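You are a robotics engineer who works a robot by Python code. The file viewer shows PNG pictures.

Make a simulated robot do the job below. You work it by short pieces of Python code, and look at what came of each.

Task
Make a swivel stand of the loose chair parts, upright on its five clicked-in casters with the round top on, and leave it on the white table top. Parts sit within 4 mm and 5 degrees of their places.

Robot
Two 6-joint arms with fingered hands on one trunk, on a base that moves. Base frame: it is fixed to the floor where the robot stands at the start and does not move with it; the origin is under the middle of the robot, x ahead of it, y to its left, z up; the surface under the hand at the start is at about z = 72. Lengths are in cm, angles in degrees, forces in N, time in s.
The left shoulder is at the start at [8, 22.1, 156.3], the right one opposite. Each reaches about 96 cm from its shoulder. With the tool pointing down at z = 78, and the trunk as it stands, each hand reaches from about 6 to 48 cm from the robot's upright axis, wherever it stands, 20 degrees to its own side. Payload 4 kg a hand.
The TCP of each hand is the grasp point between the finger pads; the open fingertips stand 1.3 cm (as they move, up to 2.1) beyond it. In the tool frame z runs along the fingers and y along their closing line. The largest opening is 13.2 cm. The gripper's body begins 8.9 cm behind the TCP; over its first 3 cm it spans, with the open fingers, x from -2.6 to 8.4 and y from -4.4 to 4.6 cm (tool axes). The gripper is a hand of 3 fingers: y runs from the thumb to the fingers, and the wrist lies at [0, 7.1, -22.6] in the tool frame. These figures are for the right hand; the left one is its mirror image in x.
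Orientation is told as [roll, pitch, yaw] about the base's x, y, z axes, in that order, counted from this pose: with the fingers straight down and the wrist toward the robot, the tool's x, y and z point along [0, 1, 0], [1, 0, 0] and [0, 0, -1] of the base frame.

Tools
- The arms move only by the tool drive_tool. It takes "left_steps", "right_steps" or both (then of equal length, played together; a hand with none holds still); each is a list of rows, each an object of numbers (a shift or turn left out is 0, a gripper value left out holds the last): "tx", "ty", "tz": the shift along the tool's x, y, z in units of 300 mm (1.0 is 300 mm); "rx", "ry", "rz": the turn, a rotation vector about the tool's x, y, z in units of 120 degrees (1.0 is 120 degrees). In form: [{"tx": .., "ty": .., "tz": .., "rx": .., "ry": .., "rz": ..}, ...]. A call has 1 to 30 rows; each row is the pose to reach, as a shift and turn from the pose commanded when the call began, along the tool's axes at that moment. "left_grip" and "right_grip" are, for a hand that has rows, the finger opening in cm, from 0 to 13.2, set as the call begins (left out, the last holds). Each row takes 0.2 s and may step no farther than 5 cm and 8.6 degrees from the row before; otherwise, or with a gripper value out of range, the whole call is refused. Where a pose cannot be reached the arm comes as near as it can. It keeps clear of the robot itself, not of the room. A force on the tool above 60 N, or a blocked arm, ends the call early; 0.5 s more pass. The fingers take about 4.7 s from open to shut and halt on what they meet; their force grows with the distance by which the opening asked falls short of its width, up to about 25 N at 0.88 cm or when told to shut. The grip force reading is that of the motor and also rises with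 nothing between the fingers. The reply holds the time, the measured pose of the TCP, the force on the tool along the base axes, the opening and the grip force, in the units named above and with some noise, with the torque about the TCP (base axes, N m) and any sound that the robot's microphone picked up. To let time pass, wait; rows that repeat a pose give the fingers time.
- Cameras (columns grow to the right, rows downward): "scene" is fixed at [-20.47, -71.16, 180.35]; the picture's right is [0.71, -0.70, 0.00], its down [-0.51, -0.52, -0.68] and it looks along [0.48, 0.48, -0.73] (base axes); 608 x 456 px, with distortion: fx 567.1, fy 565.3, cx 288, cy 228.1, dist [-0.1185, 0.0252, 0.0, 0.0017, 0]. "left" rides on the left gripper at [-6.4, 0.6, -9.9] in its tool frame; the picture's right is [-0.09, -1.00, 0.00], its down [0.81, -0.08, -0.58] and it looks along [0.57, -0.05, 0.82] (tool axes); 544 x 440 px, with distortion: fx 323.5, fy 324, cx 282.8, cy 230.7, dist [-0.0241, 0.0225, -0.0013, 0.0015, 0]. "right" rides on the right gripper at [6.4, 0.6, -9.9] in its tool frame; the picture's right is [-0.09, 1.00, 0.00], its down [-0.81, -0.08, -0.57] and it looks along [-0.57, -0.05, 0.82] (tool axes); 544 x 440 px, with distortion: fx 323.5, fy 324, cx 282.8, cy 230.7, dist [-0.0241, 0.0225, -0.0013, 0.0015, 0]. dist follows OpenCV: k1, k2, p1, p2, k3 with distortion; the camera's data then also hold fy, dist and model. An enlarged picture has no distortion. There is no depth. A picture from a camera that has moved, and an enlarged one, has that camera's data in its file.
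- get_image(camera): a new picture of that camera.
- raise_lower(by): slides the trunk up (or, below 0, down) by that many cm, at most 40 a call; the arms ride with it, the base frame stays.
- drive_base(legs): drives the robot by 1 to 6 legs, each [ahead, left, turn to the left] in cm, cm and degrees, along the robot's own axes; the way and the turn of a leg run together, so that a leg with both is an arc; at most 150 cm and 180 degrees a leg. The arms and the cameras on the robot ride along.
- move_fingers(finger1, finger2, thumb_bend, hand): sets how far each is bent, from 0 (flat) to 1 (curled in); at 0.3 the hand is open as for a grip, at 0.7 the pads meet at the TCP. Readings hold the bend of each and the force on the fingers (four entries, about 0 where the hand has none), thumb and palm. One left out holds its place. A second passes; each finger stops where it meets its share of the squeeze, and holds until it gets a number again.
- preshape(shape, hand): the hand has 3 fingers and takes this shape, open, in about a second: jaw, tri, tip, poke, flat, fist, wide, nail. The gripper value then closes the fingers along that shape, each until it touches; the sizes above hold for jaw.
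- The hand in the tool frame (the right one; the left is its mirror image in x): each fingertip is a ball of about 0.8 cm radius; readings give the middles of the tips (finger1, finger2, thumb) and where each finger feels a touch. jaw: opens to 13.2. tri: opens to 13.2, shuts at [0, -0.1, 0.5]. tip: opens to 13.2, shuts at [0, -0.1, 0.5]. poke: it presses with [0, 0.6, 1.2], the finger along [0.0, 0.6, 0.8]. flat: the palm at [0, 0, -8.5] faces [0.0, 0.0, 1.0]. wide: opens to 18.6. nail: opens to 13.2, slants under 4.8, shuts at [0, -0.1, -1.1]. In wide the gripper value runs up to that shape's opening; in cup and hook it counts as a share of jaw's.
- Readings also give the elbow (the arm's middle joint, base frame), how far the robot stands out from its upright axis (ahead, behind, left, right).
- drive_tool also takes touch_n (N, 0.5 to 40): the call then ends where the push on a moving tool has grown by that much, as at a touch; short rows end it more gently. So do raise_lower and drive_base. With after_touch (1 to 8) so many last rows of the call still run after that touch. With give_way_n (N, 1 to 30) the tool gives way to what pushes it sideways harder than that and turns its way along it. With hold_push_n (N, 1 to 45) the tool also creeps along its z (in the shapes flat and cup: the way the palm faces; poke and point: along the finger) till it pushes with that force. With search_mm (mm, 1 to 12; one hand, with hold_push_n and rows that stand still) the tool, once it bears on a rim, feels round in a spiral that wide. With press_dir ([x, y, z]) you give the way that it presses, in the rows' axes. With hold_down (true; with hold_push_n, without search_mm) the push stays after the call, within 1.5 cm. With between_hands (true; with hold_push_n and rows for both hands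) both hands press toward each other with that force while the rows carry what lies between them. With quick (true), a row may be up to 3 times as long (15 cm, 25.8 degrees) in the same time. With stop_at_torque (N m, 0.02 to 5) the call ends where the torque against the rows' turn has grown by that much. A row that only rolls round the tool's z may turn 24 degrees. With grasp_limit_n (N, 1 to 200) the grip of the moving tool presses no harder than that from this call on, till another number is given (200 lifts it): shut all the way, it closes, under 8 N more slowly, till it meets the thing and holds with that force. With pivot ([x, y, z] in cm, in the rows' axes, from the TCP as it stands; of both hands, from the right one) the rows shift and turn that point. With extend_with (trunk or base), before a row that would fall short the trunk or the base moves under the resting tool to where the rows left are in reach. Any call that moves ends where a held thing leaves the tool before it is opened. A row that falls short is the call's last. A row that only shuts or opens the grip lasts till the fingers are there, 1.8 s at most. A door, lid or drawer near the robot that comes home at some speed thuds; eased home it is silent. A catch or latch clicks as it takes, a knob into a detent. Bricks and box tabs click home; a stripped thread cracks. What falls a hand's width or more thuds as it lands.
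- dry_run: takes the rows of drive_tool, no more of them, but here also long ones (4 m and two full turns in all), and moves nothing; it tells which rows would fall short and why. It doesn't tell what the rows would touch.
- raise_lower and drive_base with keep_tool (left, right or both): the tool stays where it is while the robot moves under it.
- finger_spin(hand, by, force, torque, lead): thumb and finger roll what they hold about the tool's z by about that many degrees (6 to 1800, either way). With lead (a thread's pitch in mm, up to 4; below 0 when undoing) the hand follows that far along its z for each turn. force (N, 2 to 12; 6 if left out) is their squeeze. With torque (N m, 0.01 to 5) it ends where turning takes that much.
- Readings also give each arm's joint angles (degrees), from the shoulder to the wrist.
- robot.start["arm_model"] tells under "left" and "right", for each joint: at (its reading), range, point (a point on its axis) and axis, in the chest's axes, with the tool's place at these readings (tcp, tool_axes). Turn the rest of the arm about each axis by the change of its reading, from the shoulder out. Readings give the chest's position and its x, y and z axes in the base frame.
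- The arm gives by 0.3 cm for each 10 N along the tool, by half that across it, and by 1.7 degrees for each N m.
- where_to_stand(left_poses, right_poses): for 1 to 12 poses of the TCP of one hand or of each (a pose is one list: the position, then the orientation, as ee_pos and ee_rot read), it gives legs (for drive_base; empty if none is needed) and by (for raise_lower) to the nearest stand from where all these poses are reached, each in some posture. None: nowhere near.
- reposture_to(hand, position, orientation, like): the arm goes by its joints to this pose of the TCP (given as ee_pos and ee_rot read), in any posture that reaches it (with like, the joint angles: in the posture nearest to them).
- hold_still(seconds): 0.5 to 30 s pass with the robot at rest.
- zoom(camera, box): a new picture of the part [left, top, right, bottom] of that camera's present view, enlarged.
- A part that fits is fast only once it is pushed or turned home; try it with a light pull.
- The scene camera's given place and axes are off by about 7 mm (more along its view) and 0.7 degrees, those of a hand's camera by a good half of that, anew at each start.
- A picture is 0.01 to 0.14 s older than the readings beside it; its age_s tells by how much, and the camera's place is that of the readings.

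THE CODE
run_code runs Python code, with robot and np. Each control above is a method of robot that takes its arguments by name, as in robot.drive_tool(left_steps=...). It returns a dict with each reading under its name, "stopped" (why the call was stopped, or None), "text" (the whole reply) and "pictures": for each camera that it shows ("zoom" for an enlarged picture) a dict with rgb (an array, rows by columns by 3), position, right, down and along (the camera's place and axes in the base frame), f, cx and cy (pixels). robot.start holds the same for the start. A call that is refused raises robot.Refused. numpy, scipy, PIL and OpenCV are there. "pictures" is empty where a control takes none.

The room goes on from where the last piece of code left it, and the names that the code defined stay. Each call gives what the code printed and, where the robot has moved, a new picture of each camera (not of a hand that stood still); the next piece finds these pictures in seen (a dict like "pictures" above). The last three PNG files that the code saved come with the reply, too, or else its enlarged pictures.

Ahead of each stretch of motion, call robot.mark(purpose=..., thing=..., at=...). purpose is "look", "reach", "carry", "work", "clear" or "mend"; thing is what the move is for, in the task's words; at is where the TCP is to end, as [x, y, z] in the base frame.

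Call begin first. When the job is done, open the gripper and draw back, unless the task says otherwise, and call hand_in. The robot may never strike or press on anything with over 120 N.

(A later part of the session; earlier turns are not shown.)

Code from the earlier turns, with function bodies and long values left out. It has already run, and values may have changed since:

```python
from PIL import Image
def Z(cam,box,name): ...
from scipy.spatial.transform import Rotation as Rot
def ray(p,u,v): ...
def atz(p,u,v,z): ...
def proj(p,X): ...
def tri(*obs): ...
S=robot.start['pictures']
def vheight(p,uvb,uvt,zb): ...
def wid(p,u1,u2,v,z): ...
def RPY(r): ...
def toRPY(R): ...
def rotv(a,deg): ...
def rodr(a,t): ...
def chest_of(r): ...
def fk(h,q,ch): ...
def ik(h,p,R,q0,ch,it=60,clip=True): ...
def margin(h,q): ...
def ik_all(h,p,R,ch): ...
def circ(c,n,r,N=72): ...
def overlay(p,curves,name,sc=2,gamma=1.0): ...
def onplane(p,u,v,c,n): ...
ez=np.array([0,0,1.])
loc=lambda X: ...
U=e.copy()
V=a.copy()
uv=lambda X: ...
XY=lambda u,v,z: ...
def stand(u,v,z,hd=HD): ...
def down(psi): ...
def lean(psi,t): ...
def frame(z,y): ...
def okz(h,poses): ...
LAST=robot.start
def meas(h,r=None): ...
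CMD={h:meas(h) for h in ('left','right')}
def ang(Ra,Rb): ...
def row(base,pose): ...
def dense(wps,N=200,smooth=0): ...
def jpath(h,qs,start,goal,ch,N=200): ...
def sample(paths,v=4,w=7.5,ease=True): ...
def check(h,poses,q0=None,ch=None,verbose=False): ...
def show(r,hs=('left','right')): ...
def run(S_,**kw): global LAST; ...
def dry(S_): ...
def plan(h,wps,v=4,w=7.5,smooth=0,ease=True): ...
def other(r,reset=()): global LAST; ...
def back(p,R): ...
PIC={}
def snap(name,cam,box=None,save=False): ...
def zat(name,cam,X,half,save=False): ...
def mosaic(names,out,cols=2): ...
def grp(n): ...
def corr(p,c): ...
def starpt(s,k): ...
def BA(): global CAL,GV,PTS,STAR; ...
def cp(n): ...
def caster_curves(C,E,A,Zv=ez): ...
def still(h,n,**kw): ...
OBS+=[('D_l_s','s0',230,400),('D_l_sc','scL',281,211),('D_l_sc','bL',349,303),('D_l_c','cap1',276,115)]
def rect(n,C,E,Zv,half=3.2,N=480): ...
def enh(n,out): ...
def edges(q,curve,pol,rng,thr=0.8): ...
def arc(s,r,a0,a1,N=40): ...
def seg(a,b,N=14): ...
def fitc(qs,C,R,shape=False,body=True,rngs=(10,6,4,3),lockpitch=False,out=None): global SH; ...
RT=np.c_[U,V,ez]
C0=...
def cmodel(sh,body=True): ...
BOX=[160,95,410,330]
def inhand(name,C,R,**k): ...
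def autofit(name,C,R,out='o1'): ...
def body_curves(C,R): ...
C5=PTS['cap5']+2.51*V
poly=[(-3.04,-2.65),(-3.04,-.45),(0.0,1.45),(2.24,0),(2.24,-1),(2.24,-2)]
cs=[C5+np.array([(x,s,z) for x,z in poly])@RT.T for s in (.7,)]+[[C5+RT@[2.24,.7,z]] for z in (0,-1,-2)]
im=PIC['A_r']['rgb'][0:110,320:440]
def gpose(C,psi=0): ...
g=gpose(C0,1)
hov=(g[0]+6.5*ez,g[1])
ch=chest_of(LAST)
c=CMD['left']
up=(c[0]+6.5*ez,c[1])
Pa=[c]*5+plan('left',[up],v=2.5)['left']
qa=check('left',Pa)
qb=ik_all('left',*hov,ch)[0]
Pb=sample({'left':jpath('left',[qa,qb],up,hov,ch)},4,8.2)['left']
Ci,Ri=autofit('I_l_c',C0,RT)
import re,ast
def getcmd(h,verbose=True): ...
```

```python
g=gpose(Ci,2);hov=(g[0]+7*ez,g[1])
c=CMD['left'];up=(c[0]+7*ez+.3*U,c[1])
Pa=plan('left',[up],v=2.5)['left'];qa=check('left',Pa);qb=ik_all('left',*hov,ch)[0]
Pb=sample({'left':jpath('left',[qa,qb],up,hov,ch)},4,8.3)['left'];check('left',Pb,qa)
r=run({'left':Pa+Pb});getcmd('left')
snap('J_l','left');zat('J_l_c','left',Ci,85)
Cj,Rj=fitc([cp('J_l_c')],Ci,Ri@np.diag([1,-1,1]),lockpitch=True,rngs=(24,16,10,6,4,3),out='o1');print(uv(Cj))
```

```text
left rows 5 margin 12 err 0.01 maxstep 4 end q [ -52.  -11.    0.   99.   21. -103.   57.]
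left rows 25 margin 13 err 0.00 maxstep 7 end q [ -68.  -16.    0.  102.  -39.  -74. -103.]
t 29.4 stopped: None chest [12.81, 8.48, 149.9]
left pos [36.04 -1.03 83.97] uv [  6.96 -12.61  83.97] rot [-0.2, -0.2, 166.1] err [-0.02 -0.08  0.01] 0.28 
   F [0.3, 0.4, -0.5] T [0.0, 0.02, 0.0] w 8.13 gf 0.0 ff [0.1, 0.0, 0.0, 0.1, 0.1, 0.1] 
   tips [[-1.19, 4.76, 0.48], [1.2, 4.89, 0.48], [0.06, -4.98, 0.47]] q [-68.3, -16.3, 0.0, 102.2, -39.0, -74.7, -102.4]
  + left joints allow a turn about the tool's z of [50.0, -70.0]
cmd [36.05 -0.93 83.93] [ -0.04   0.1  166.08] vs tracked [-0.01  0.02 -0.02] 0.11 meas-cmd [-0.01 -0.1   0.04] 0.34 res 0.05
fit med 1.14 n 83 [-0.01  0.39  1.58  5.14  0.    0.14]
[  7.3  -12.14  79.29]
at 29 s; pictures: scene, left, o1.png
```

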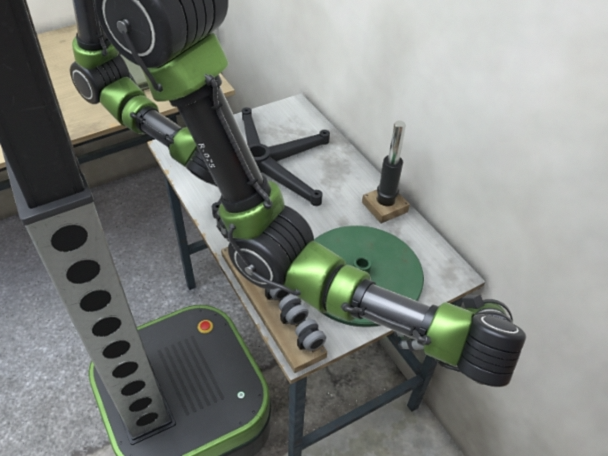

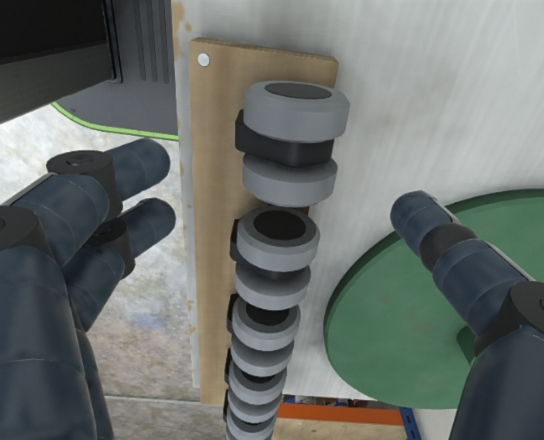

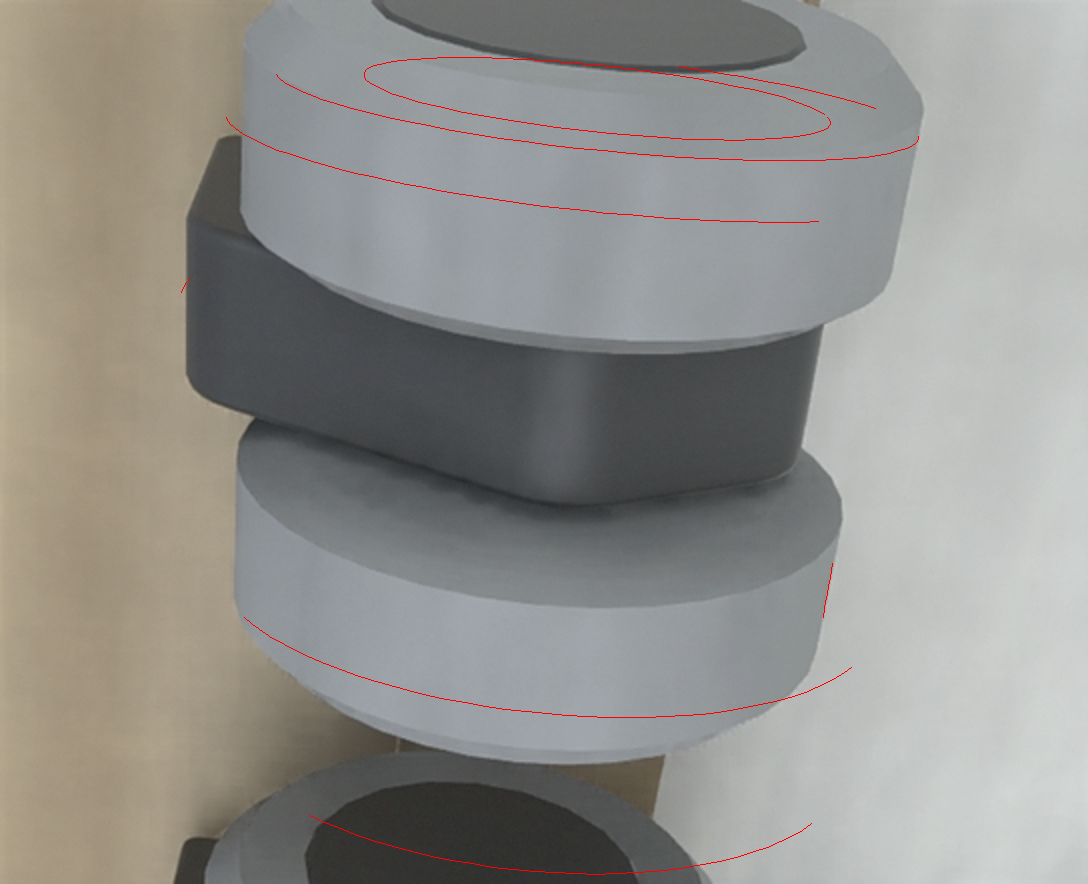

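```python
snap('J_l_sc','left',[165,20,257,95]);snap('J_l_b','left',[180,360,272,435]);snap('J_l_c','left',[205,70,385,216]);snap('J_l_c2','left',[205,200,345,314])
mosaic(['J_l_sc','J_l_b','J_l_c','J_l_c2'],'m1')
for n,k in (('J_l_sc','scL'),('J_l_sc','bL'),('J_l_b','bR2')):print(k,proj(cp(n),PTS[k]))
```

```text
scL [[240.73 312.79]]
bL [[151.3 207.6]]
bR2 [[137.83 276.22]]
at 29 s; pictures: m1.png
```

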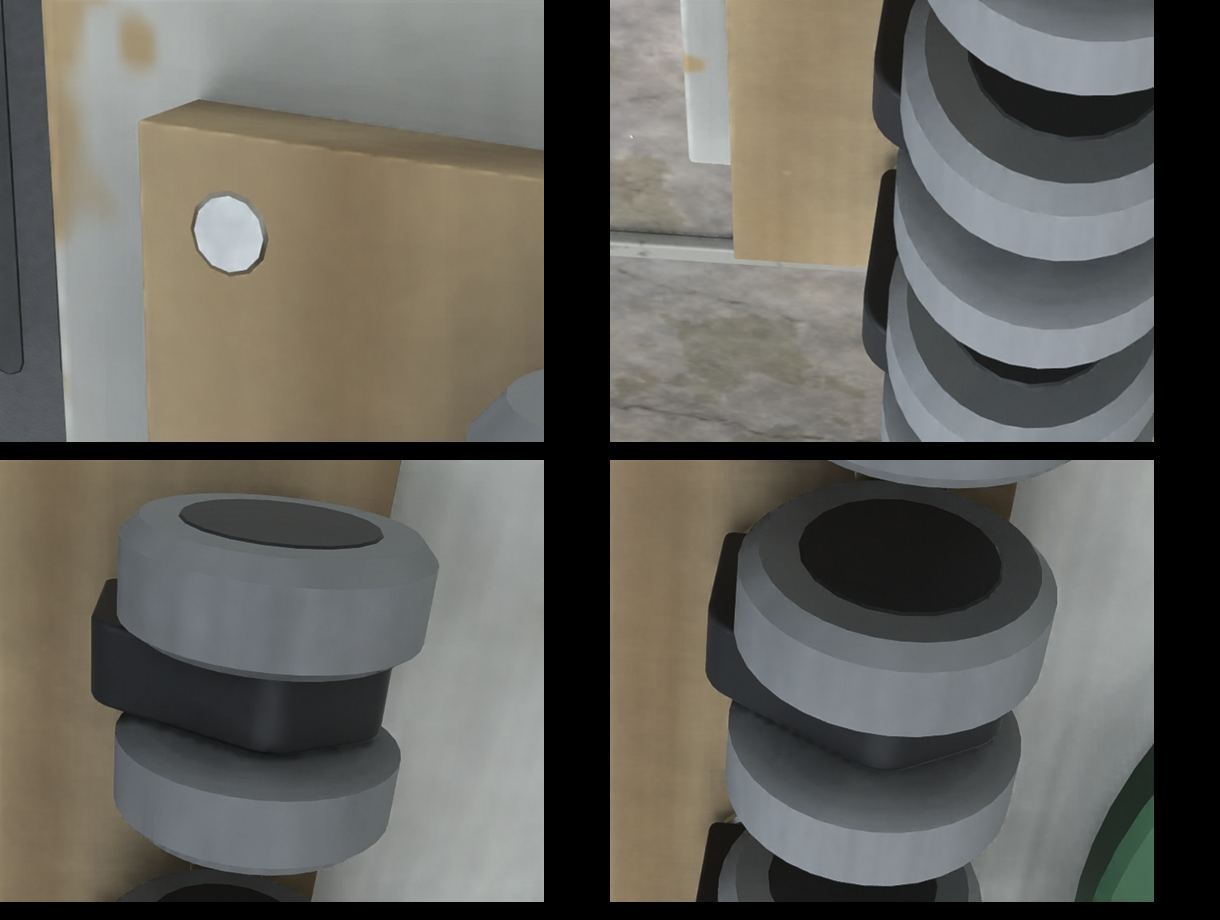

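```python
OBS+=[('J_l_sc','scL',229.5,234),('J_l_sc','bL',140,121),('J_l_b','bR2',124,260),('G_l_c','scL',451,304),('G_l_c','bL',473.5,335),('I_l_c','scL',452,304.5),('I_l_c','bL',474.5,335)]
EXTRA=[lambda cal,s,pts:[(pts['bL'][2]-74.47)/.1,(pts['bL'][2]-pts['bR1'][2])/.02,(pts['bL'][2]-pts['bR2'][2])/.02]]
BA()
MIR=np.diag([1.,-1,1])
Cj,Rj=autofit('J_l_c',Ci+.3*V,Ri@MIR);print(uv(Cj),np.degrees(Rot.from_matrix(RT.T@Rj@MIR).as_rotvec()))
C2,R2=autofit('J_l_c2',Cj-7.3*V,RT@MIR,out='o2');print(uv(C2),np.degrees(Rot.from_matrix(RT.T@R2@MIR).as_rotvec()))
Ci,Ri=autofit('I_l_c',Ci,Ri,out=None);print(uv(Ci),np.degrees(Rot.from_matrix(RT.T@Ri).as_rotvec()))
```

```text
cost 34.242901796516634 n 128
scene [-0.43 -0.15  0.27 -0.38  0.4  -0.21] +- [0.24 0.23 0.25 0.09 0.1  0.07]
left [-0.07  0.37  0.4   0.11  0.01  0.1 ] +- [0.04 0.06 0.09 0.08 0.1  0.09]
right [-0.24 -0.08 -0.12 -0.06  0.13  0.09] +- [0.09 0.11 0.11 0.07 0.09 0.09]
star [ 61.42  23.15  22.48 199.99  75.47  77.08] [0.06 0.06 0.03 0.08 0.11 0.11]
bL [31.84  4.29 74.39] [ 1.47 -8.64 74.39] [0.03 0.03 0.09]
bR1 [ 29.33 -33.47  74.38] [  9.39 -45.64  74.38] [0.06 0.06 0.09]
bR2 [ 21.65 -31.26  74.4 ] [  1.4  -45.63  74.4 ] [0.06 0.07 0.09]
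boss [ 51.89 -23.82  76.55] [ 28.45 -30.18  76.55] [0.04 0.05 0.11]
cap1 [35.8 -3.3 77.7] [  7.35 -14.85  77.7 ] [0.04 0.03 0.12]
cap5 [ 27.63 -31.75  77.61] [  7.28 -44.46  77.61] [0.06 0.07 0.1 ]
k1 [71.47 -9.   75.12] [ 43.22 -10.57  75.12] [0.09 0.1  0.13]
k2 [ 76.58 -18.14  75.09] [ 50.63 -17.95  75.09] [0.11 0.1  0.15]
kc [ 68.4  -16.7   75.11] [ 42.37 -18.81  75.11] [0.1  0.1  0.15]
rod [ 74.18 -13.43  99.96] [ 47.04 -14.08  99.96] [0.12 0.1  0.14]
scL [32.39  3.31 74.43] [ 2.26 -9.43 74.43] [0.03 0.03 0.09]
scR [ 28.78 -32.51  74.44] [  8.6  -44.87  74.44] [0.06 0.08 0.11]
tc [44.83 54.92 71.86] [ 0.09 43.61 71.86] [0.16 0.42 0.24]
A_l [-0.04 -0.07 -0.03  0.11 -0.06 -0.03]
A_r [ 0.   -0.03 -0.01  0.07  0.03  0.05]
B_l [ 0.01  0.01 -0.   -0.06  0.04  0.  ]
B_r [-0.01  0.01 -0.   -0.06 -0.04 -0.03]
C_l [ 0.01  0.04  0.03 -0.02  0.09  0.01]
C_r [ 0.02  0.01  0.02 -0.02  0.05  0.  ]
D_l [ 0.02 -0.03 -0.01 -0.01 -0.03  0.03]
G_l [ 0.05  0.   -0.01 -0.    0.04 -0.  ]
I_l [-0.02  0.02  0.   -0.01 -0.02  0.01]
J_l [ 0.    0.01  0.01  0.    0.03 -0.04]
S_l [-0.04  0.    0.01  0.02 -0.09  0.02]
S_r [-0.01  0.   -0.01  0.   -0.03 -0.01]
fit med 0.47 n 208 [-0.05  0.02 -0.01 -0.4  -0.   -0.04]
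[  7.36 -12.21  77.55] [0.27 0.01 2.19]
fit med 0.28 n 223 [ 0.05  0.16  0.25 -0.02  0.    0.14]
[  7.34 -19.81  77.5 ] [ 0.02  0.   -0.14]
fit med 0.25 n 225 [ 0.05  0.02 -0.04  0.02  0.   -0.  ]
[  7.37 -12.18  77.51] [-0.11  0.    2.15]
at 29 s; pictures: o1.png, o2.png
```

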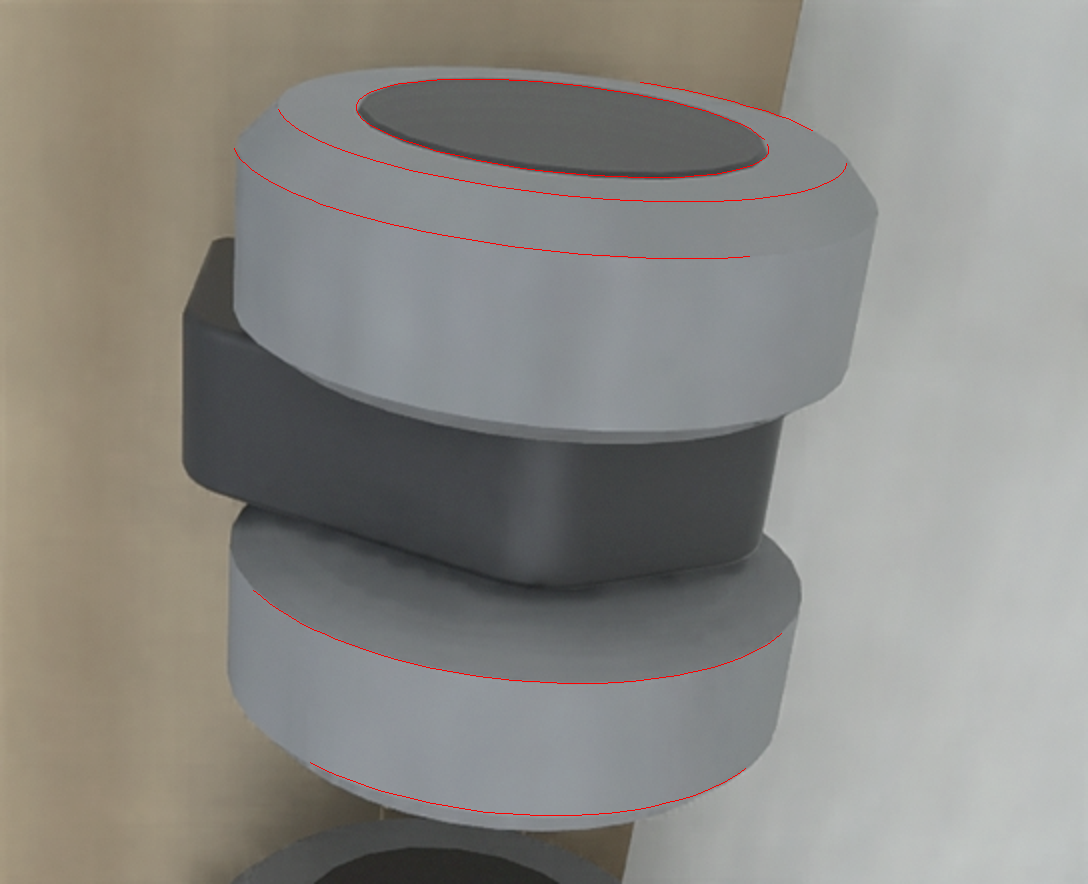

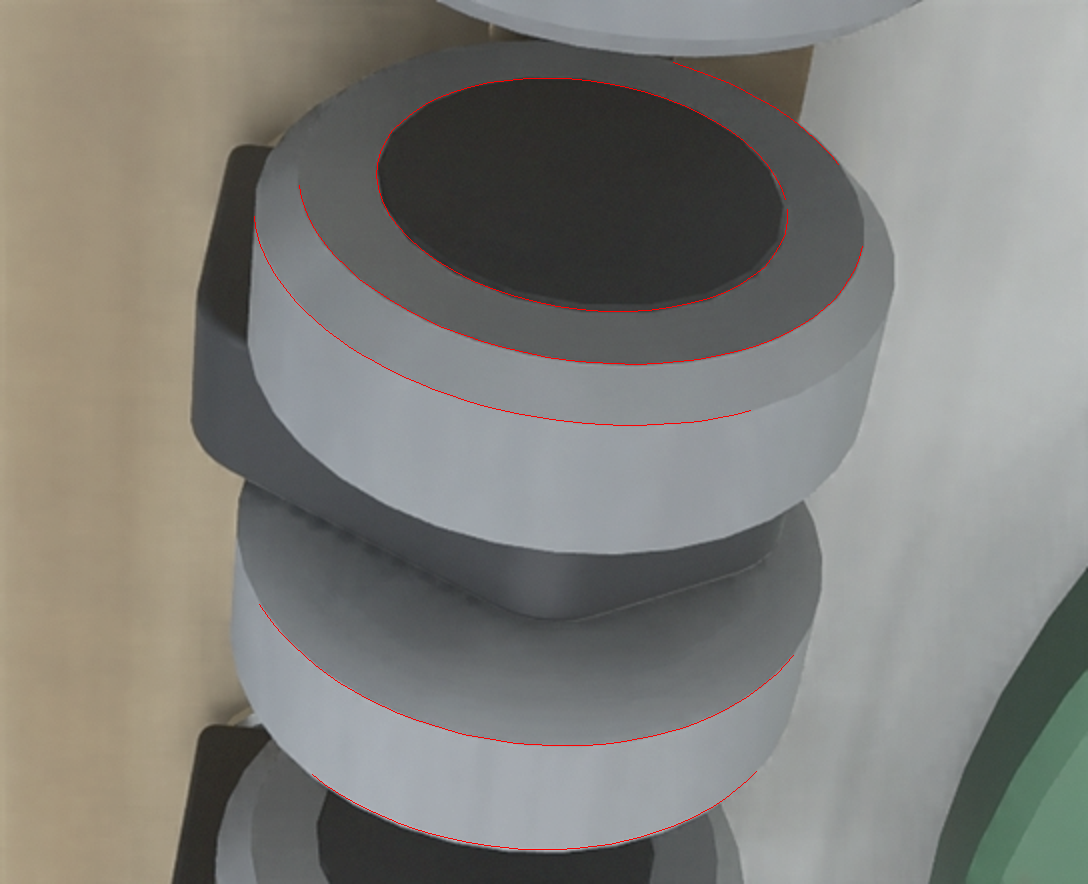

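```python
ERR=meas('left')[0]-CMD['left'][0]
g=gpose((Ci+Cj)/2,2.2);g=(g[0]-ERR,g[1])
r=run(plan('left',[(g[0]+3*ez,g[1]),g],v=2,smooth=1))
snap('K_l_c','left',BOX);Ck,Rk=autofit('K_l_c',Cj,Rj,out=None);p,Rh=meas('left');print(uv(Ck),Rh.T@(Ck-p))
d=Rh.T@(Ck-p)-[0,-.45,-.75];print(d)
if np.abs(d).max()<.3:
    g=(CMD['left'][0]+Rh@d,g[1]);r=run({'left':[g]*2},left_grip=0,grasp_limit_n=12)
    snap('L_l_c','left',BOX);Cl,Rl=autofit('L_l_c',Ck,Rk,out=None);p,Rh=meas('left');print(uv(Cl),Rh.T@(Cl-p),np.degrees(Rot.from_matrix(RT.T@Rl@MIR).as_rotvec()))
    overlay(cp('K_l_c'),body_curves(Ck,Rk),'o1',gamma=.6);overlay(cp('L_l_c'),body_curves(Cl,Rl),'o2',gamma=.6)
```

```text
t 31.0 stopped: None chest [12.81, 8.48, 149.9]
left pos [36.19 -0.6  76.78] uv [  6.99 -12.15  76.78] rot [-0.2, -0.2, 166.1] err [ 0.07 -0.04  0.02] 0.35 
   F [0.4, -0.5, -0.4] T [-0.01, -0.01, -0.03] w 8.13 gf 0.0 ff [0.0, 0.0, 0.0, 0.1, 0.1, 0.0] 
   tips [[-1.19, 4.76, 0.48], [1.2, 4.89, 0.48], [0.06, -4.98, 0.47]] q [-68.2, -13.8, 0.0, 87.7, -41.7, -65.5, -94.2]
  + left joints allow a turn about the tool's z of [50.0, -290.0]
fit med 0.27 n 206 [-0.01 -0.03 -0.01  0.11 -0.    0.08]
[  7.36 -12.23  77.53] [ 0.09 -0.37 -0.75]
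[ 0.09  0.08 -0.  ]
t 32.0 stopped: None chest [12.81, 8.48, 149.9]
left pos [35.97 -0.63 76.87] uv [  6.78 -12.24  76.87] rot [-0.2, -0.2, 166.1] err [-0.05 -0.    0.1 ] 0.35 
   F [-0.6, 0.5, 0.0] T [0.01, 0.0, 0.0] w 5.72 gf 0.1 ff [0.0, 0.1, 0.0, 0.0, 0.0, 0.0] 
   tips [[-1.16, 3.78, 0.54], [1.22, 3.7, 0.43], [0.06, -3.71, 0.37]] q [-68.4, -13.6, 0.0, 87.6, -41.8, -65.7, -94.0]
  + left joints allow a turn about the tool's z of [50.0, -290.0]
fit med 0.26 n 216 [ 0.07 -0.09 -0.12  0.08  0.   -0.09]
[  7.45 -12.31  77.57] [ 0.09 -0.66 -0.7 ] [0.08 0.   2.19]
at 32 s; pictures: scene, left, o1.png, o2.png
```

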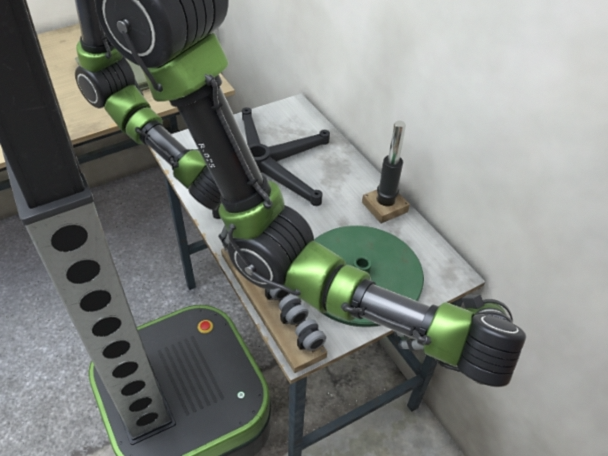

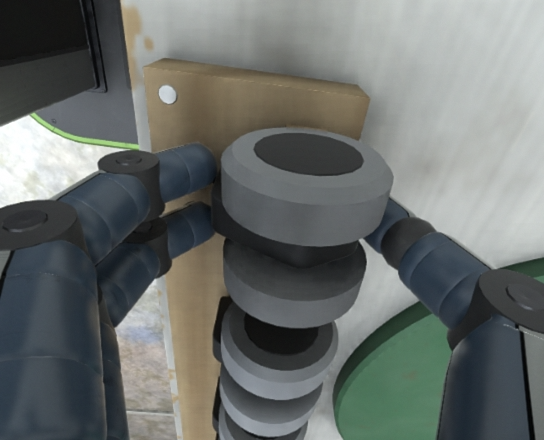

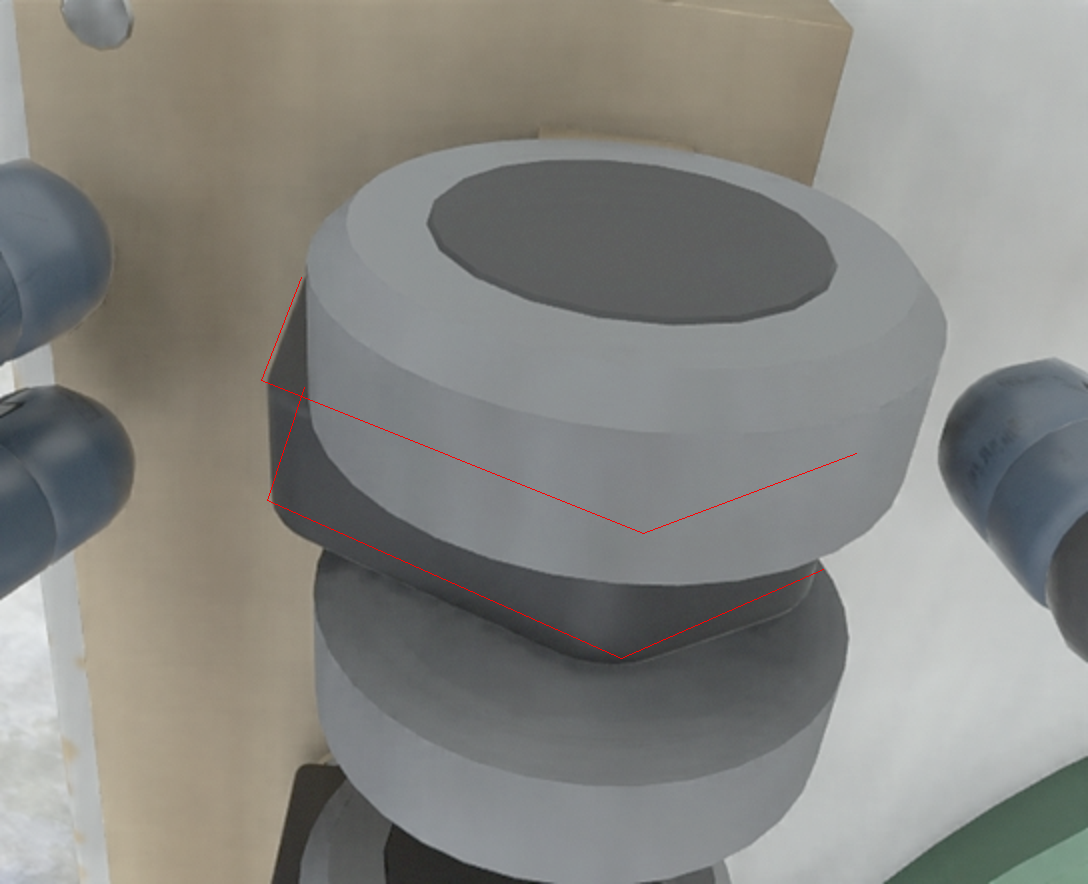

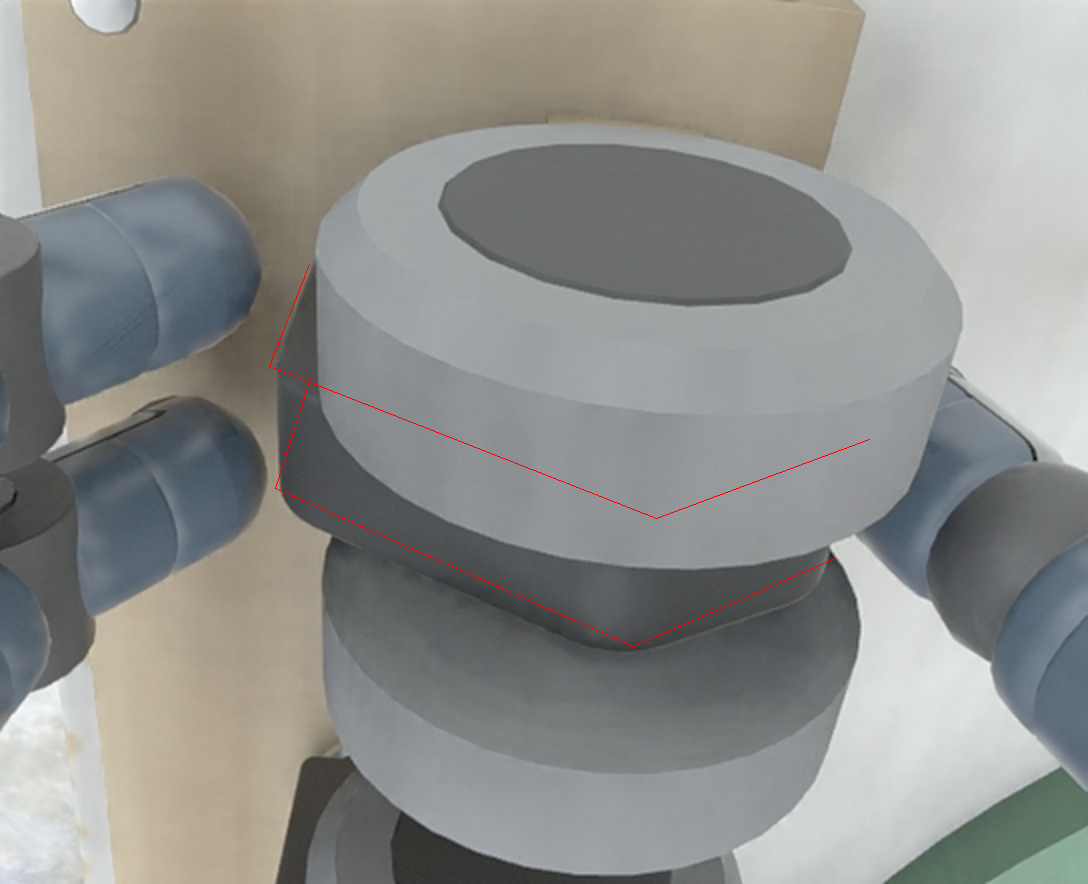

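```python
LAST=robot.hold_still(seconds=0.5);show(LAST,['left'])
snap('M_l_c','left',BOX);Cl,Rl=autofit('M_l_c',Ck,Rk,out=None);p,Rh=meas('left');print(uv(Cl),Rh.T@(Cl-p),np.degrees(Rot.from_matrix(RT.T@Rl@MIR).as_rotvec()))
overlay(cp('M_l_c'),body_curves(Cl,Rl),'o2',gamma=.6)
```

```text
t 32.9 stopped: None chest [12.82, 8.48, 149.9]
left pos [35.98 -0.61 76.85] uv [  6.79 -12.22  76.85] rot [-0.2, -0.2, 166.1] err [-0.04  0.02  0.08] 0.35 
   F [1.1, -0.7, 0.0] T [-0.03, 0.0, 0.08] w 4.26 gf 11.7 ff [3.1, 3.1, 0.0, 0.0, 7.7, 0.1] 
   tips [[-1.12, 2.96, 0.59], [1.21, 3.0, 0.49], [0.01, -2.99, 0.35]] q [-68.4, -13.6, 0.0, 87.5, -41.8, -65.7, -94.0]
  + left_mean force [0.21, -0.08, 0.12]
  + left_touch [[-0.75, 2.46, 0.54], [0.69, 2.46, 0.48], [0.01, -2.39, 0.34]]
  + right_mean force [0.02, -0.29, 0.05]
fit med 0.27 n 213 [-0.04 -0.06 -0.07  0.13 -0.   -0.09]
[  7.34 -12.3   77.61] [ 0.1  -0.55 -0.77] [0.03 0.   2.2 ]
at 33 s; pictures: scene, o2.png
```

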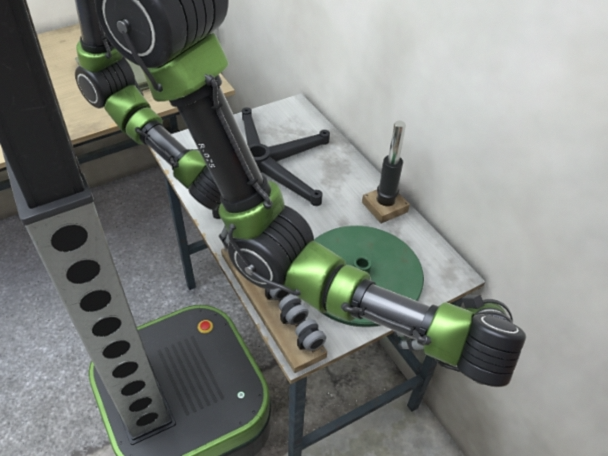

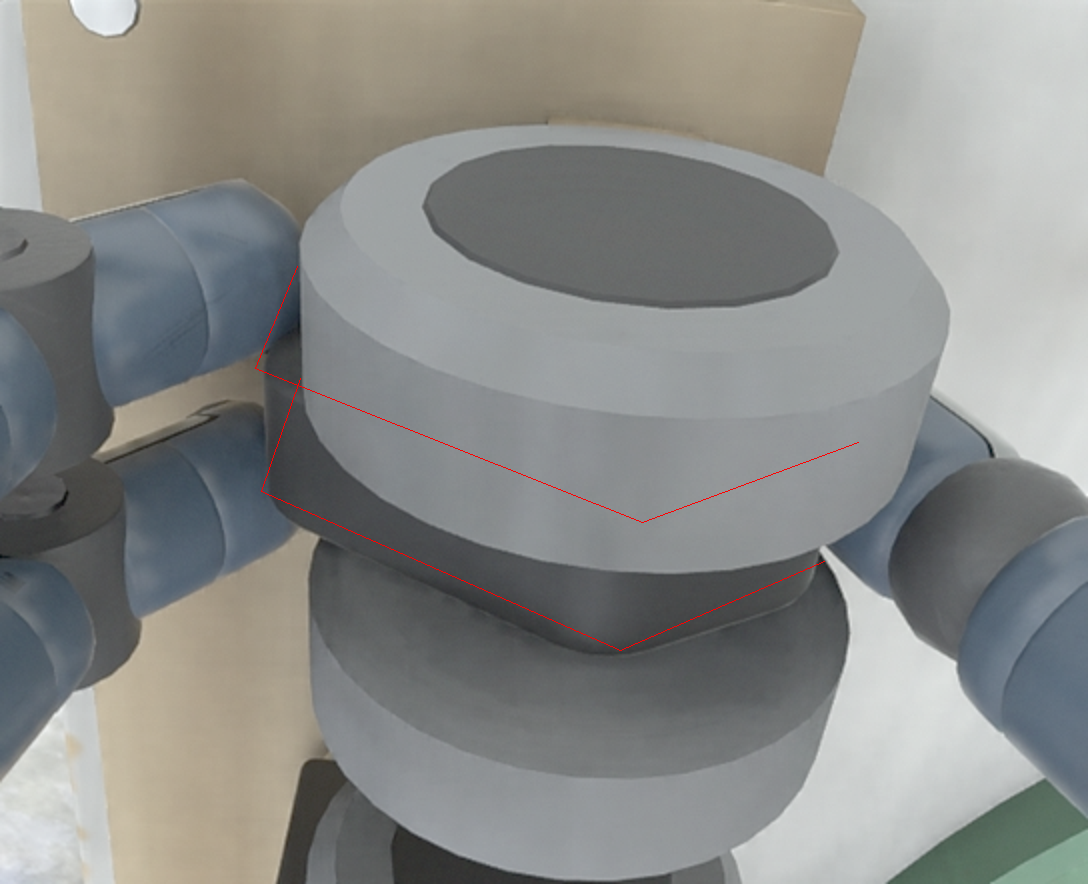

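```python
SK=[starpt(STAR,'s%d'%i) for i in range(5)];print([uv(s) for s in SK])
tip_t=np.array([0.05,1.45,4.6])
Rs=down(190);hov=(SK[0]+1.5*ez-Rs@tip_t,Rs)
robot.mark(purpose='carry',thing='first caster',at=list(hov[0]-3.7*ez))
c=CMD['left'];r=run({'left':[c,(c[0]+.2*ez,c[1]),(c[0]+.7*ez,c[1]),(c[0]+1.2*ez,c[1])]},grasp_limit_n=200)
def held(name,C,R,out='o2'):
    snap(name,'left',BOX);Cl,Rl=autofit(name,C,R,out=None);p,Rh=meas('left');print('caster',uv(Cl),'tool',Rh.T@(Cl-p),'rot in tool',np.degrees(Rot.from_matrix(Rh.T@Rl@RCT.T).as_rotvec()))
    if out:overlay(cp(name),body_curves(Cl,Rl),out,gamma=.6)
    return Cl,Rl
RCT=down(180).T@RT@MIR;CT=np.array([.1,-.55,-.77])
p,Rh=meas('left');Cl,Rl=held('N_l_c',p+Rh@CT,Rh@RCT)
```

```text
[array([ 6.53,  4.42, 75.47]), array([31.65, -3.79, 75.47]), array([47.22, 17.56, 75.47]), array([31.73, 38.97, 75.47]), array([ 6.58, 30.85, 75.47])]
t 34.2 stopped: None chest [12.86, 8.47, 149.9]
left pos [35.92 -0.6  77.91] uv [  6.73 -12.22  77.91] rot [-0.2, 0.0, 166.1] err [-0.1   0.03 -0.06] 0.28 
   F [1.9, -0.6, -1.9] T [-0.01, -0.12, 0.01] w 4.13 gf 25.5 ff [11.8, 12.0, 0.0, 0.0, 24.2, 0.1] 
   tips [[-1.19, 2.83, 0.47], [1.25, 3.0, 0.49], [0.01, -2.81, 0.31]] q [-68.7, -14.4, 0.0, 90.1, -41.5, -67.2, -95.0]
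  + left_touch [[-0.67, 2.59, 0.48], [0.68, 2.57, 0.6], [0.03, -2.33, 0.19]]
  + left joints allow a turn about the tool's z of [50.0, -110.0]
fit med 0.25 n 202 [ 0.06 -0.05  0.01  0.25 -0.   -0.08]
caster [  7.03 -12.28  78.84] tool [ 0.06 -0.3  -0.93] rot in tool [ 0.    0.25 -0.08]
at 34 s; pictures: scene, left, o2.png
```

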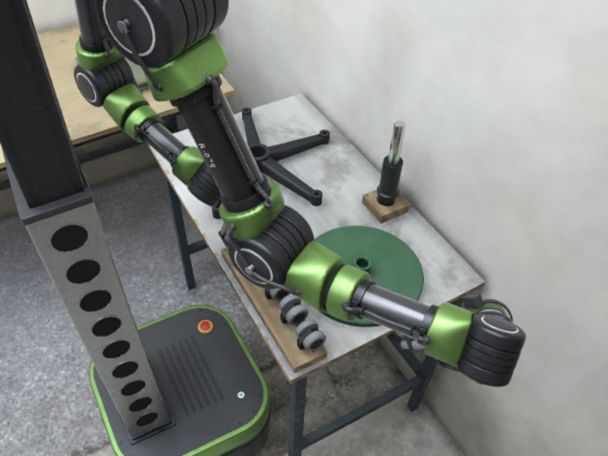

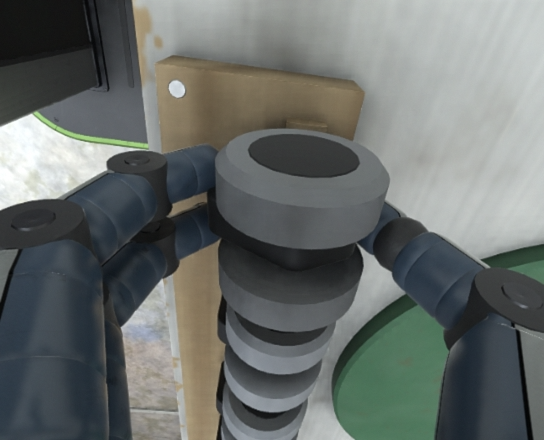

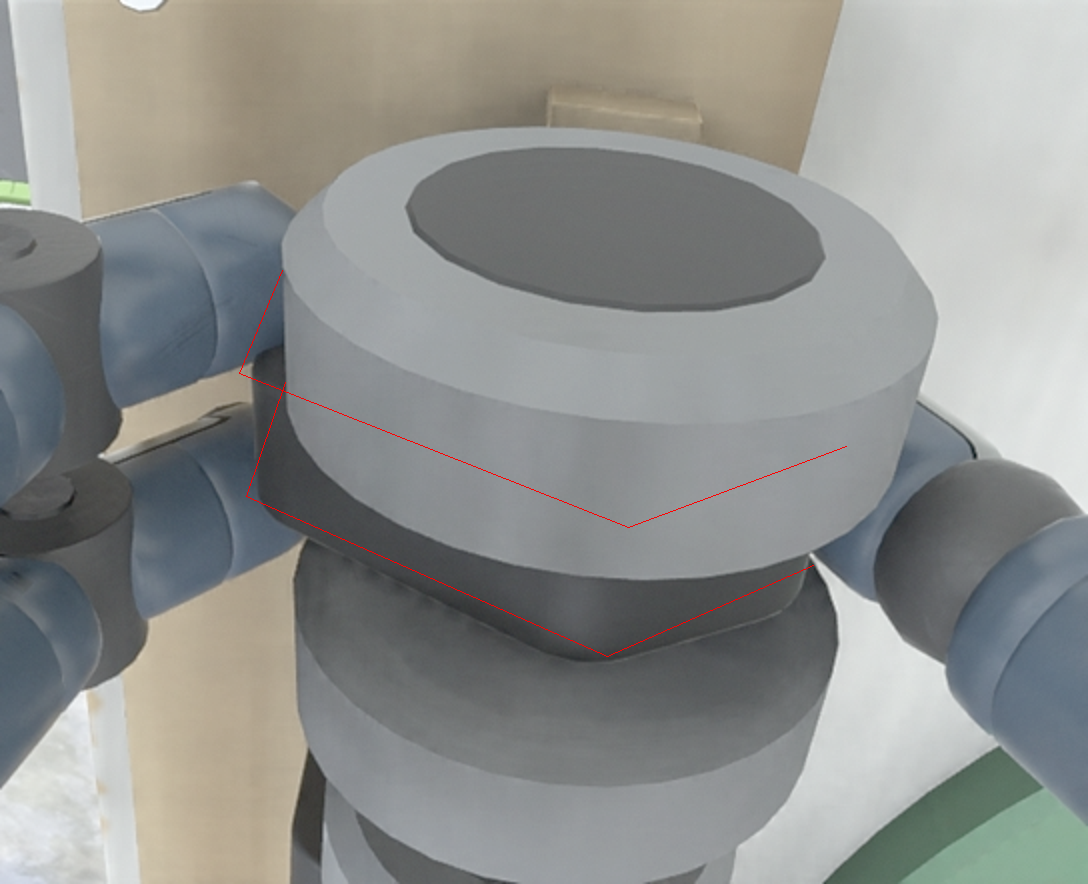

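```python
CIT={}
for h in ('left','right'):
    p,R=meas(h,robot.start);q=S[h];CIT[h]=(R.T@(q['position']-p),R.T@np.c_[q['right'],q['down'],q['along']]);print(CIT[h][0])
def toolof(n):
    q=PIC[n];t,M=CIT[q['cam']];R=Rot.from_matrix(np.c_[q['right'],q['down'],q['along']]@M.T).as_matrix();return q['position']-R@t,R
def held(name,out='o2',auto=True):
    snap(name,'left',BOX);p,Rh=toolof(name)
    Cl,Rl=autofit(name,p+Rh@CT,Rh@RCT,out=None);print('caster',uv(Cl),'tool',Rh.T@(Cl-p),'rot in tool',np.degrees(Rot.from_matrix(Rh.T@Rl@RCT.T).as_rotvec()))
    if out:overlay(cp(name),body_curves(Cl,Rl),out,gamma=.6)
    return Cl,Rl
def stem_curves(C,R,e0=-2.0,z0=-3.0,z1=-5.2,r=.5):
    return [circ(C+R@[e0,0,z],R[:,2],r) for z in (z0,z1)]+[np.array([C+R@[e0,0,z0],C+R@[e0,0,z1]])]
c=CMD['left'];P=plan('left',[(c[0]+2*ez,c[1])],v=1.2)['left']
P+=sample({'left':dense([P[-1],(c[0]+4*ez,c[1]),hov],smooth=1.2)},3.5)['left'];check('left',P)
r=run({'left':P+[P[-1]]})
Cl,Rl=held('O_l_c')
zat('O_r_c','right',SK[0]+4*ez,46)
overlay(cp('O_r_c'),stem_curves(Cl,Rl)+[circ(Cl+2.5*Rl[:,1],Rl[:,1],1.6),circ(SK[0],ez,1.6)],'o1',gamma=.6);overlay(cp('O_r_c'),[],'o3',gamma=.6)
```

```text
[-6.4   0.56 -9.82]
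[ 6.37  0.55 -9.9 ]
left rows 11 margin 32 err 0.01 maxstep 7 end q [ -38.  -34.    0.  109.  -37.  -52. -114.]
t 37.1 stopped: None chest [12.93, 8.59, 150.03]
left pos [41.52 15.18 81.71] uv [ 7.79  4.49 81.71] rot [0.1, 0.1, 173.9] err [-0.22 -0.19  0.14] 0.25 
   F [0.5, -0.5, -1.3] T [0.01, -0.02, 0.01] w 4.15 gf 25.0 ff [12.6, 12.7, 0.1, 0.0, 23.2, 0.0] 
   tips [[-1.19, 2.83, 0.47], [1.25, 3.0, 0.49], [0.01, -2.81, 0.31]] q [-40.0, -34.5, 0.0, 109.3, -38.3, -53.3, -112.0]
  + left_touch [[-0.76, 2.55, 0.46], [0.75, 2.64, 0.54], [-0.04, -2.26, 0.27]]
  + left joints allow a turn about the tool's z of [20.0, -100.0]
fit med 0.25 n 215 [-0.04  0.06  0.07 -0.02 -0.   -0.22]
caster [ 8.12  4.59 82.51] tool [ 0.07 -0.36 -0.84] rot in tool [ 0.   -0.02 -0.22]
at 37 s; pictures: scene, left, o2.png, o1.png, o3.png
```

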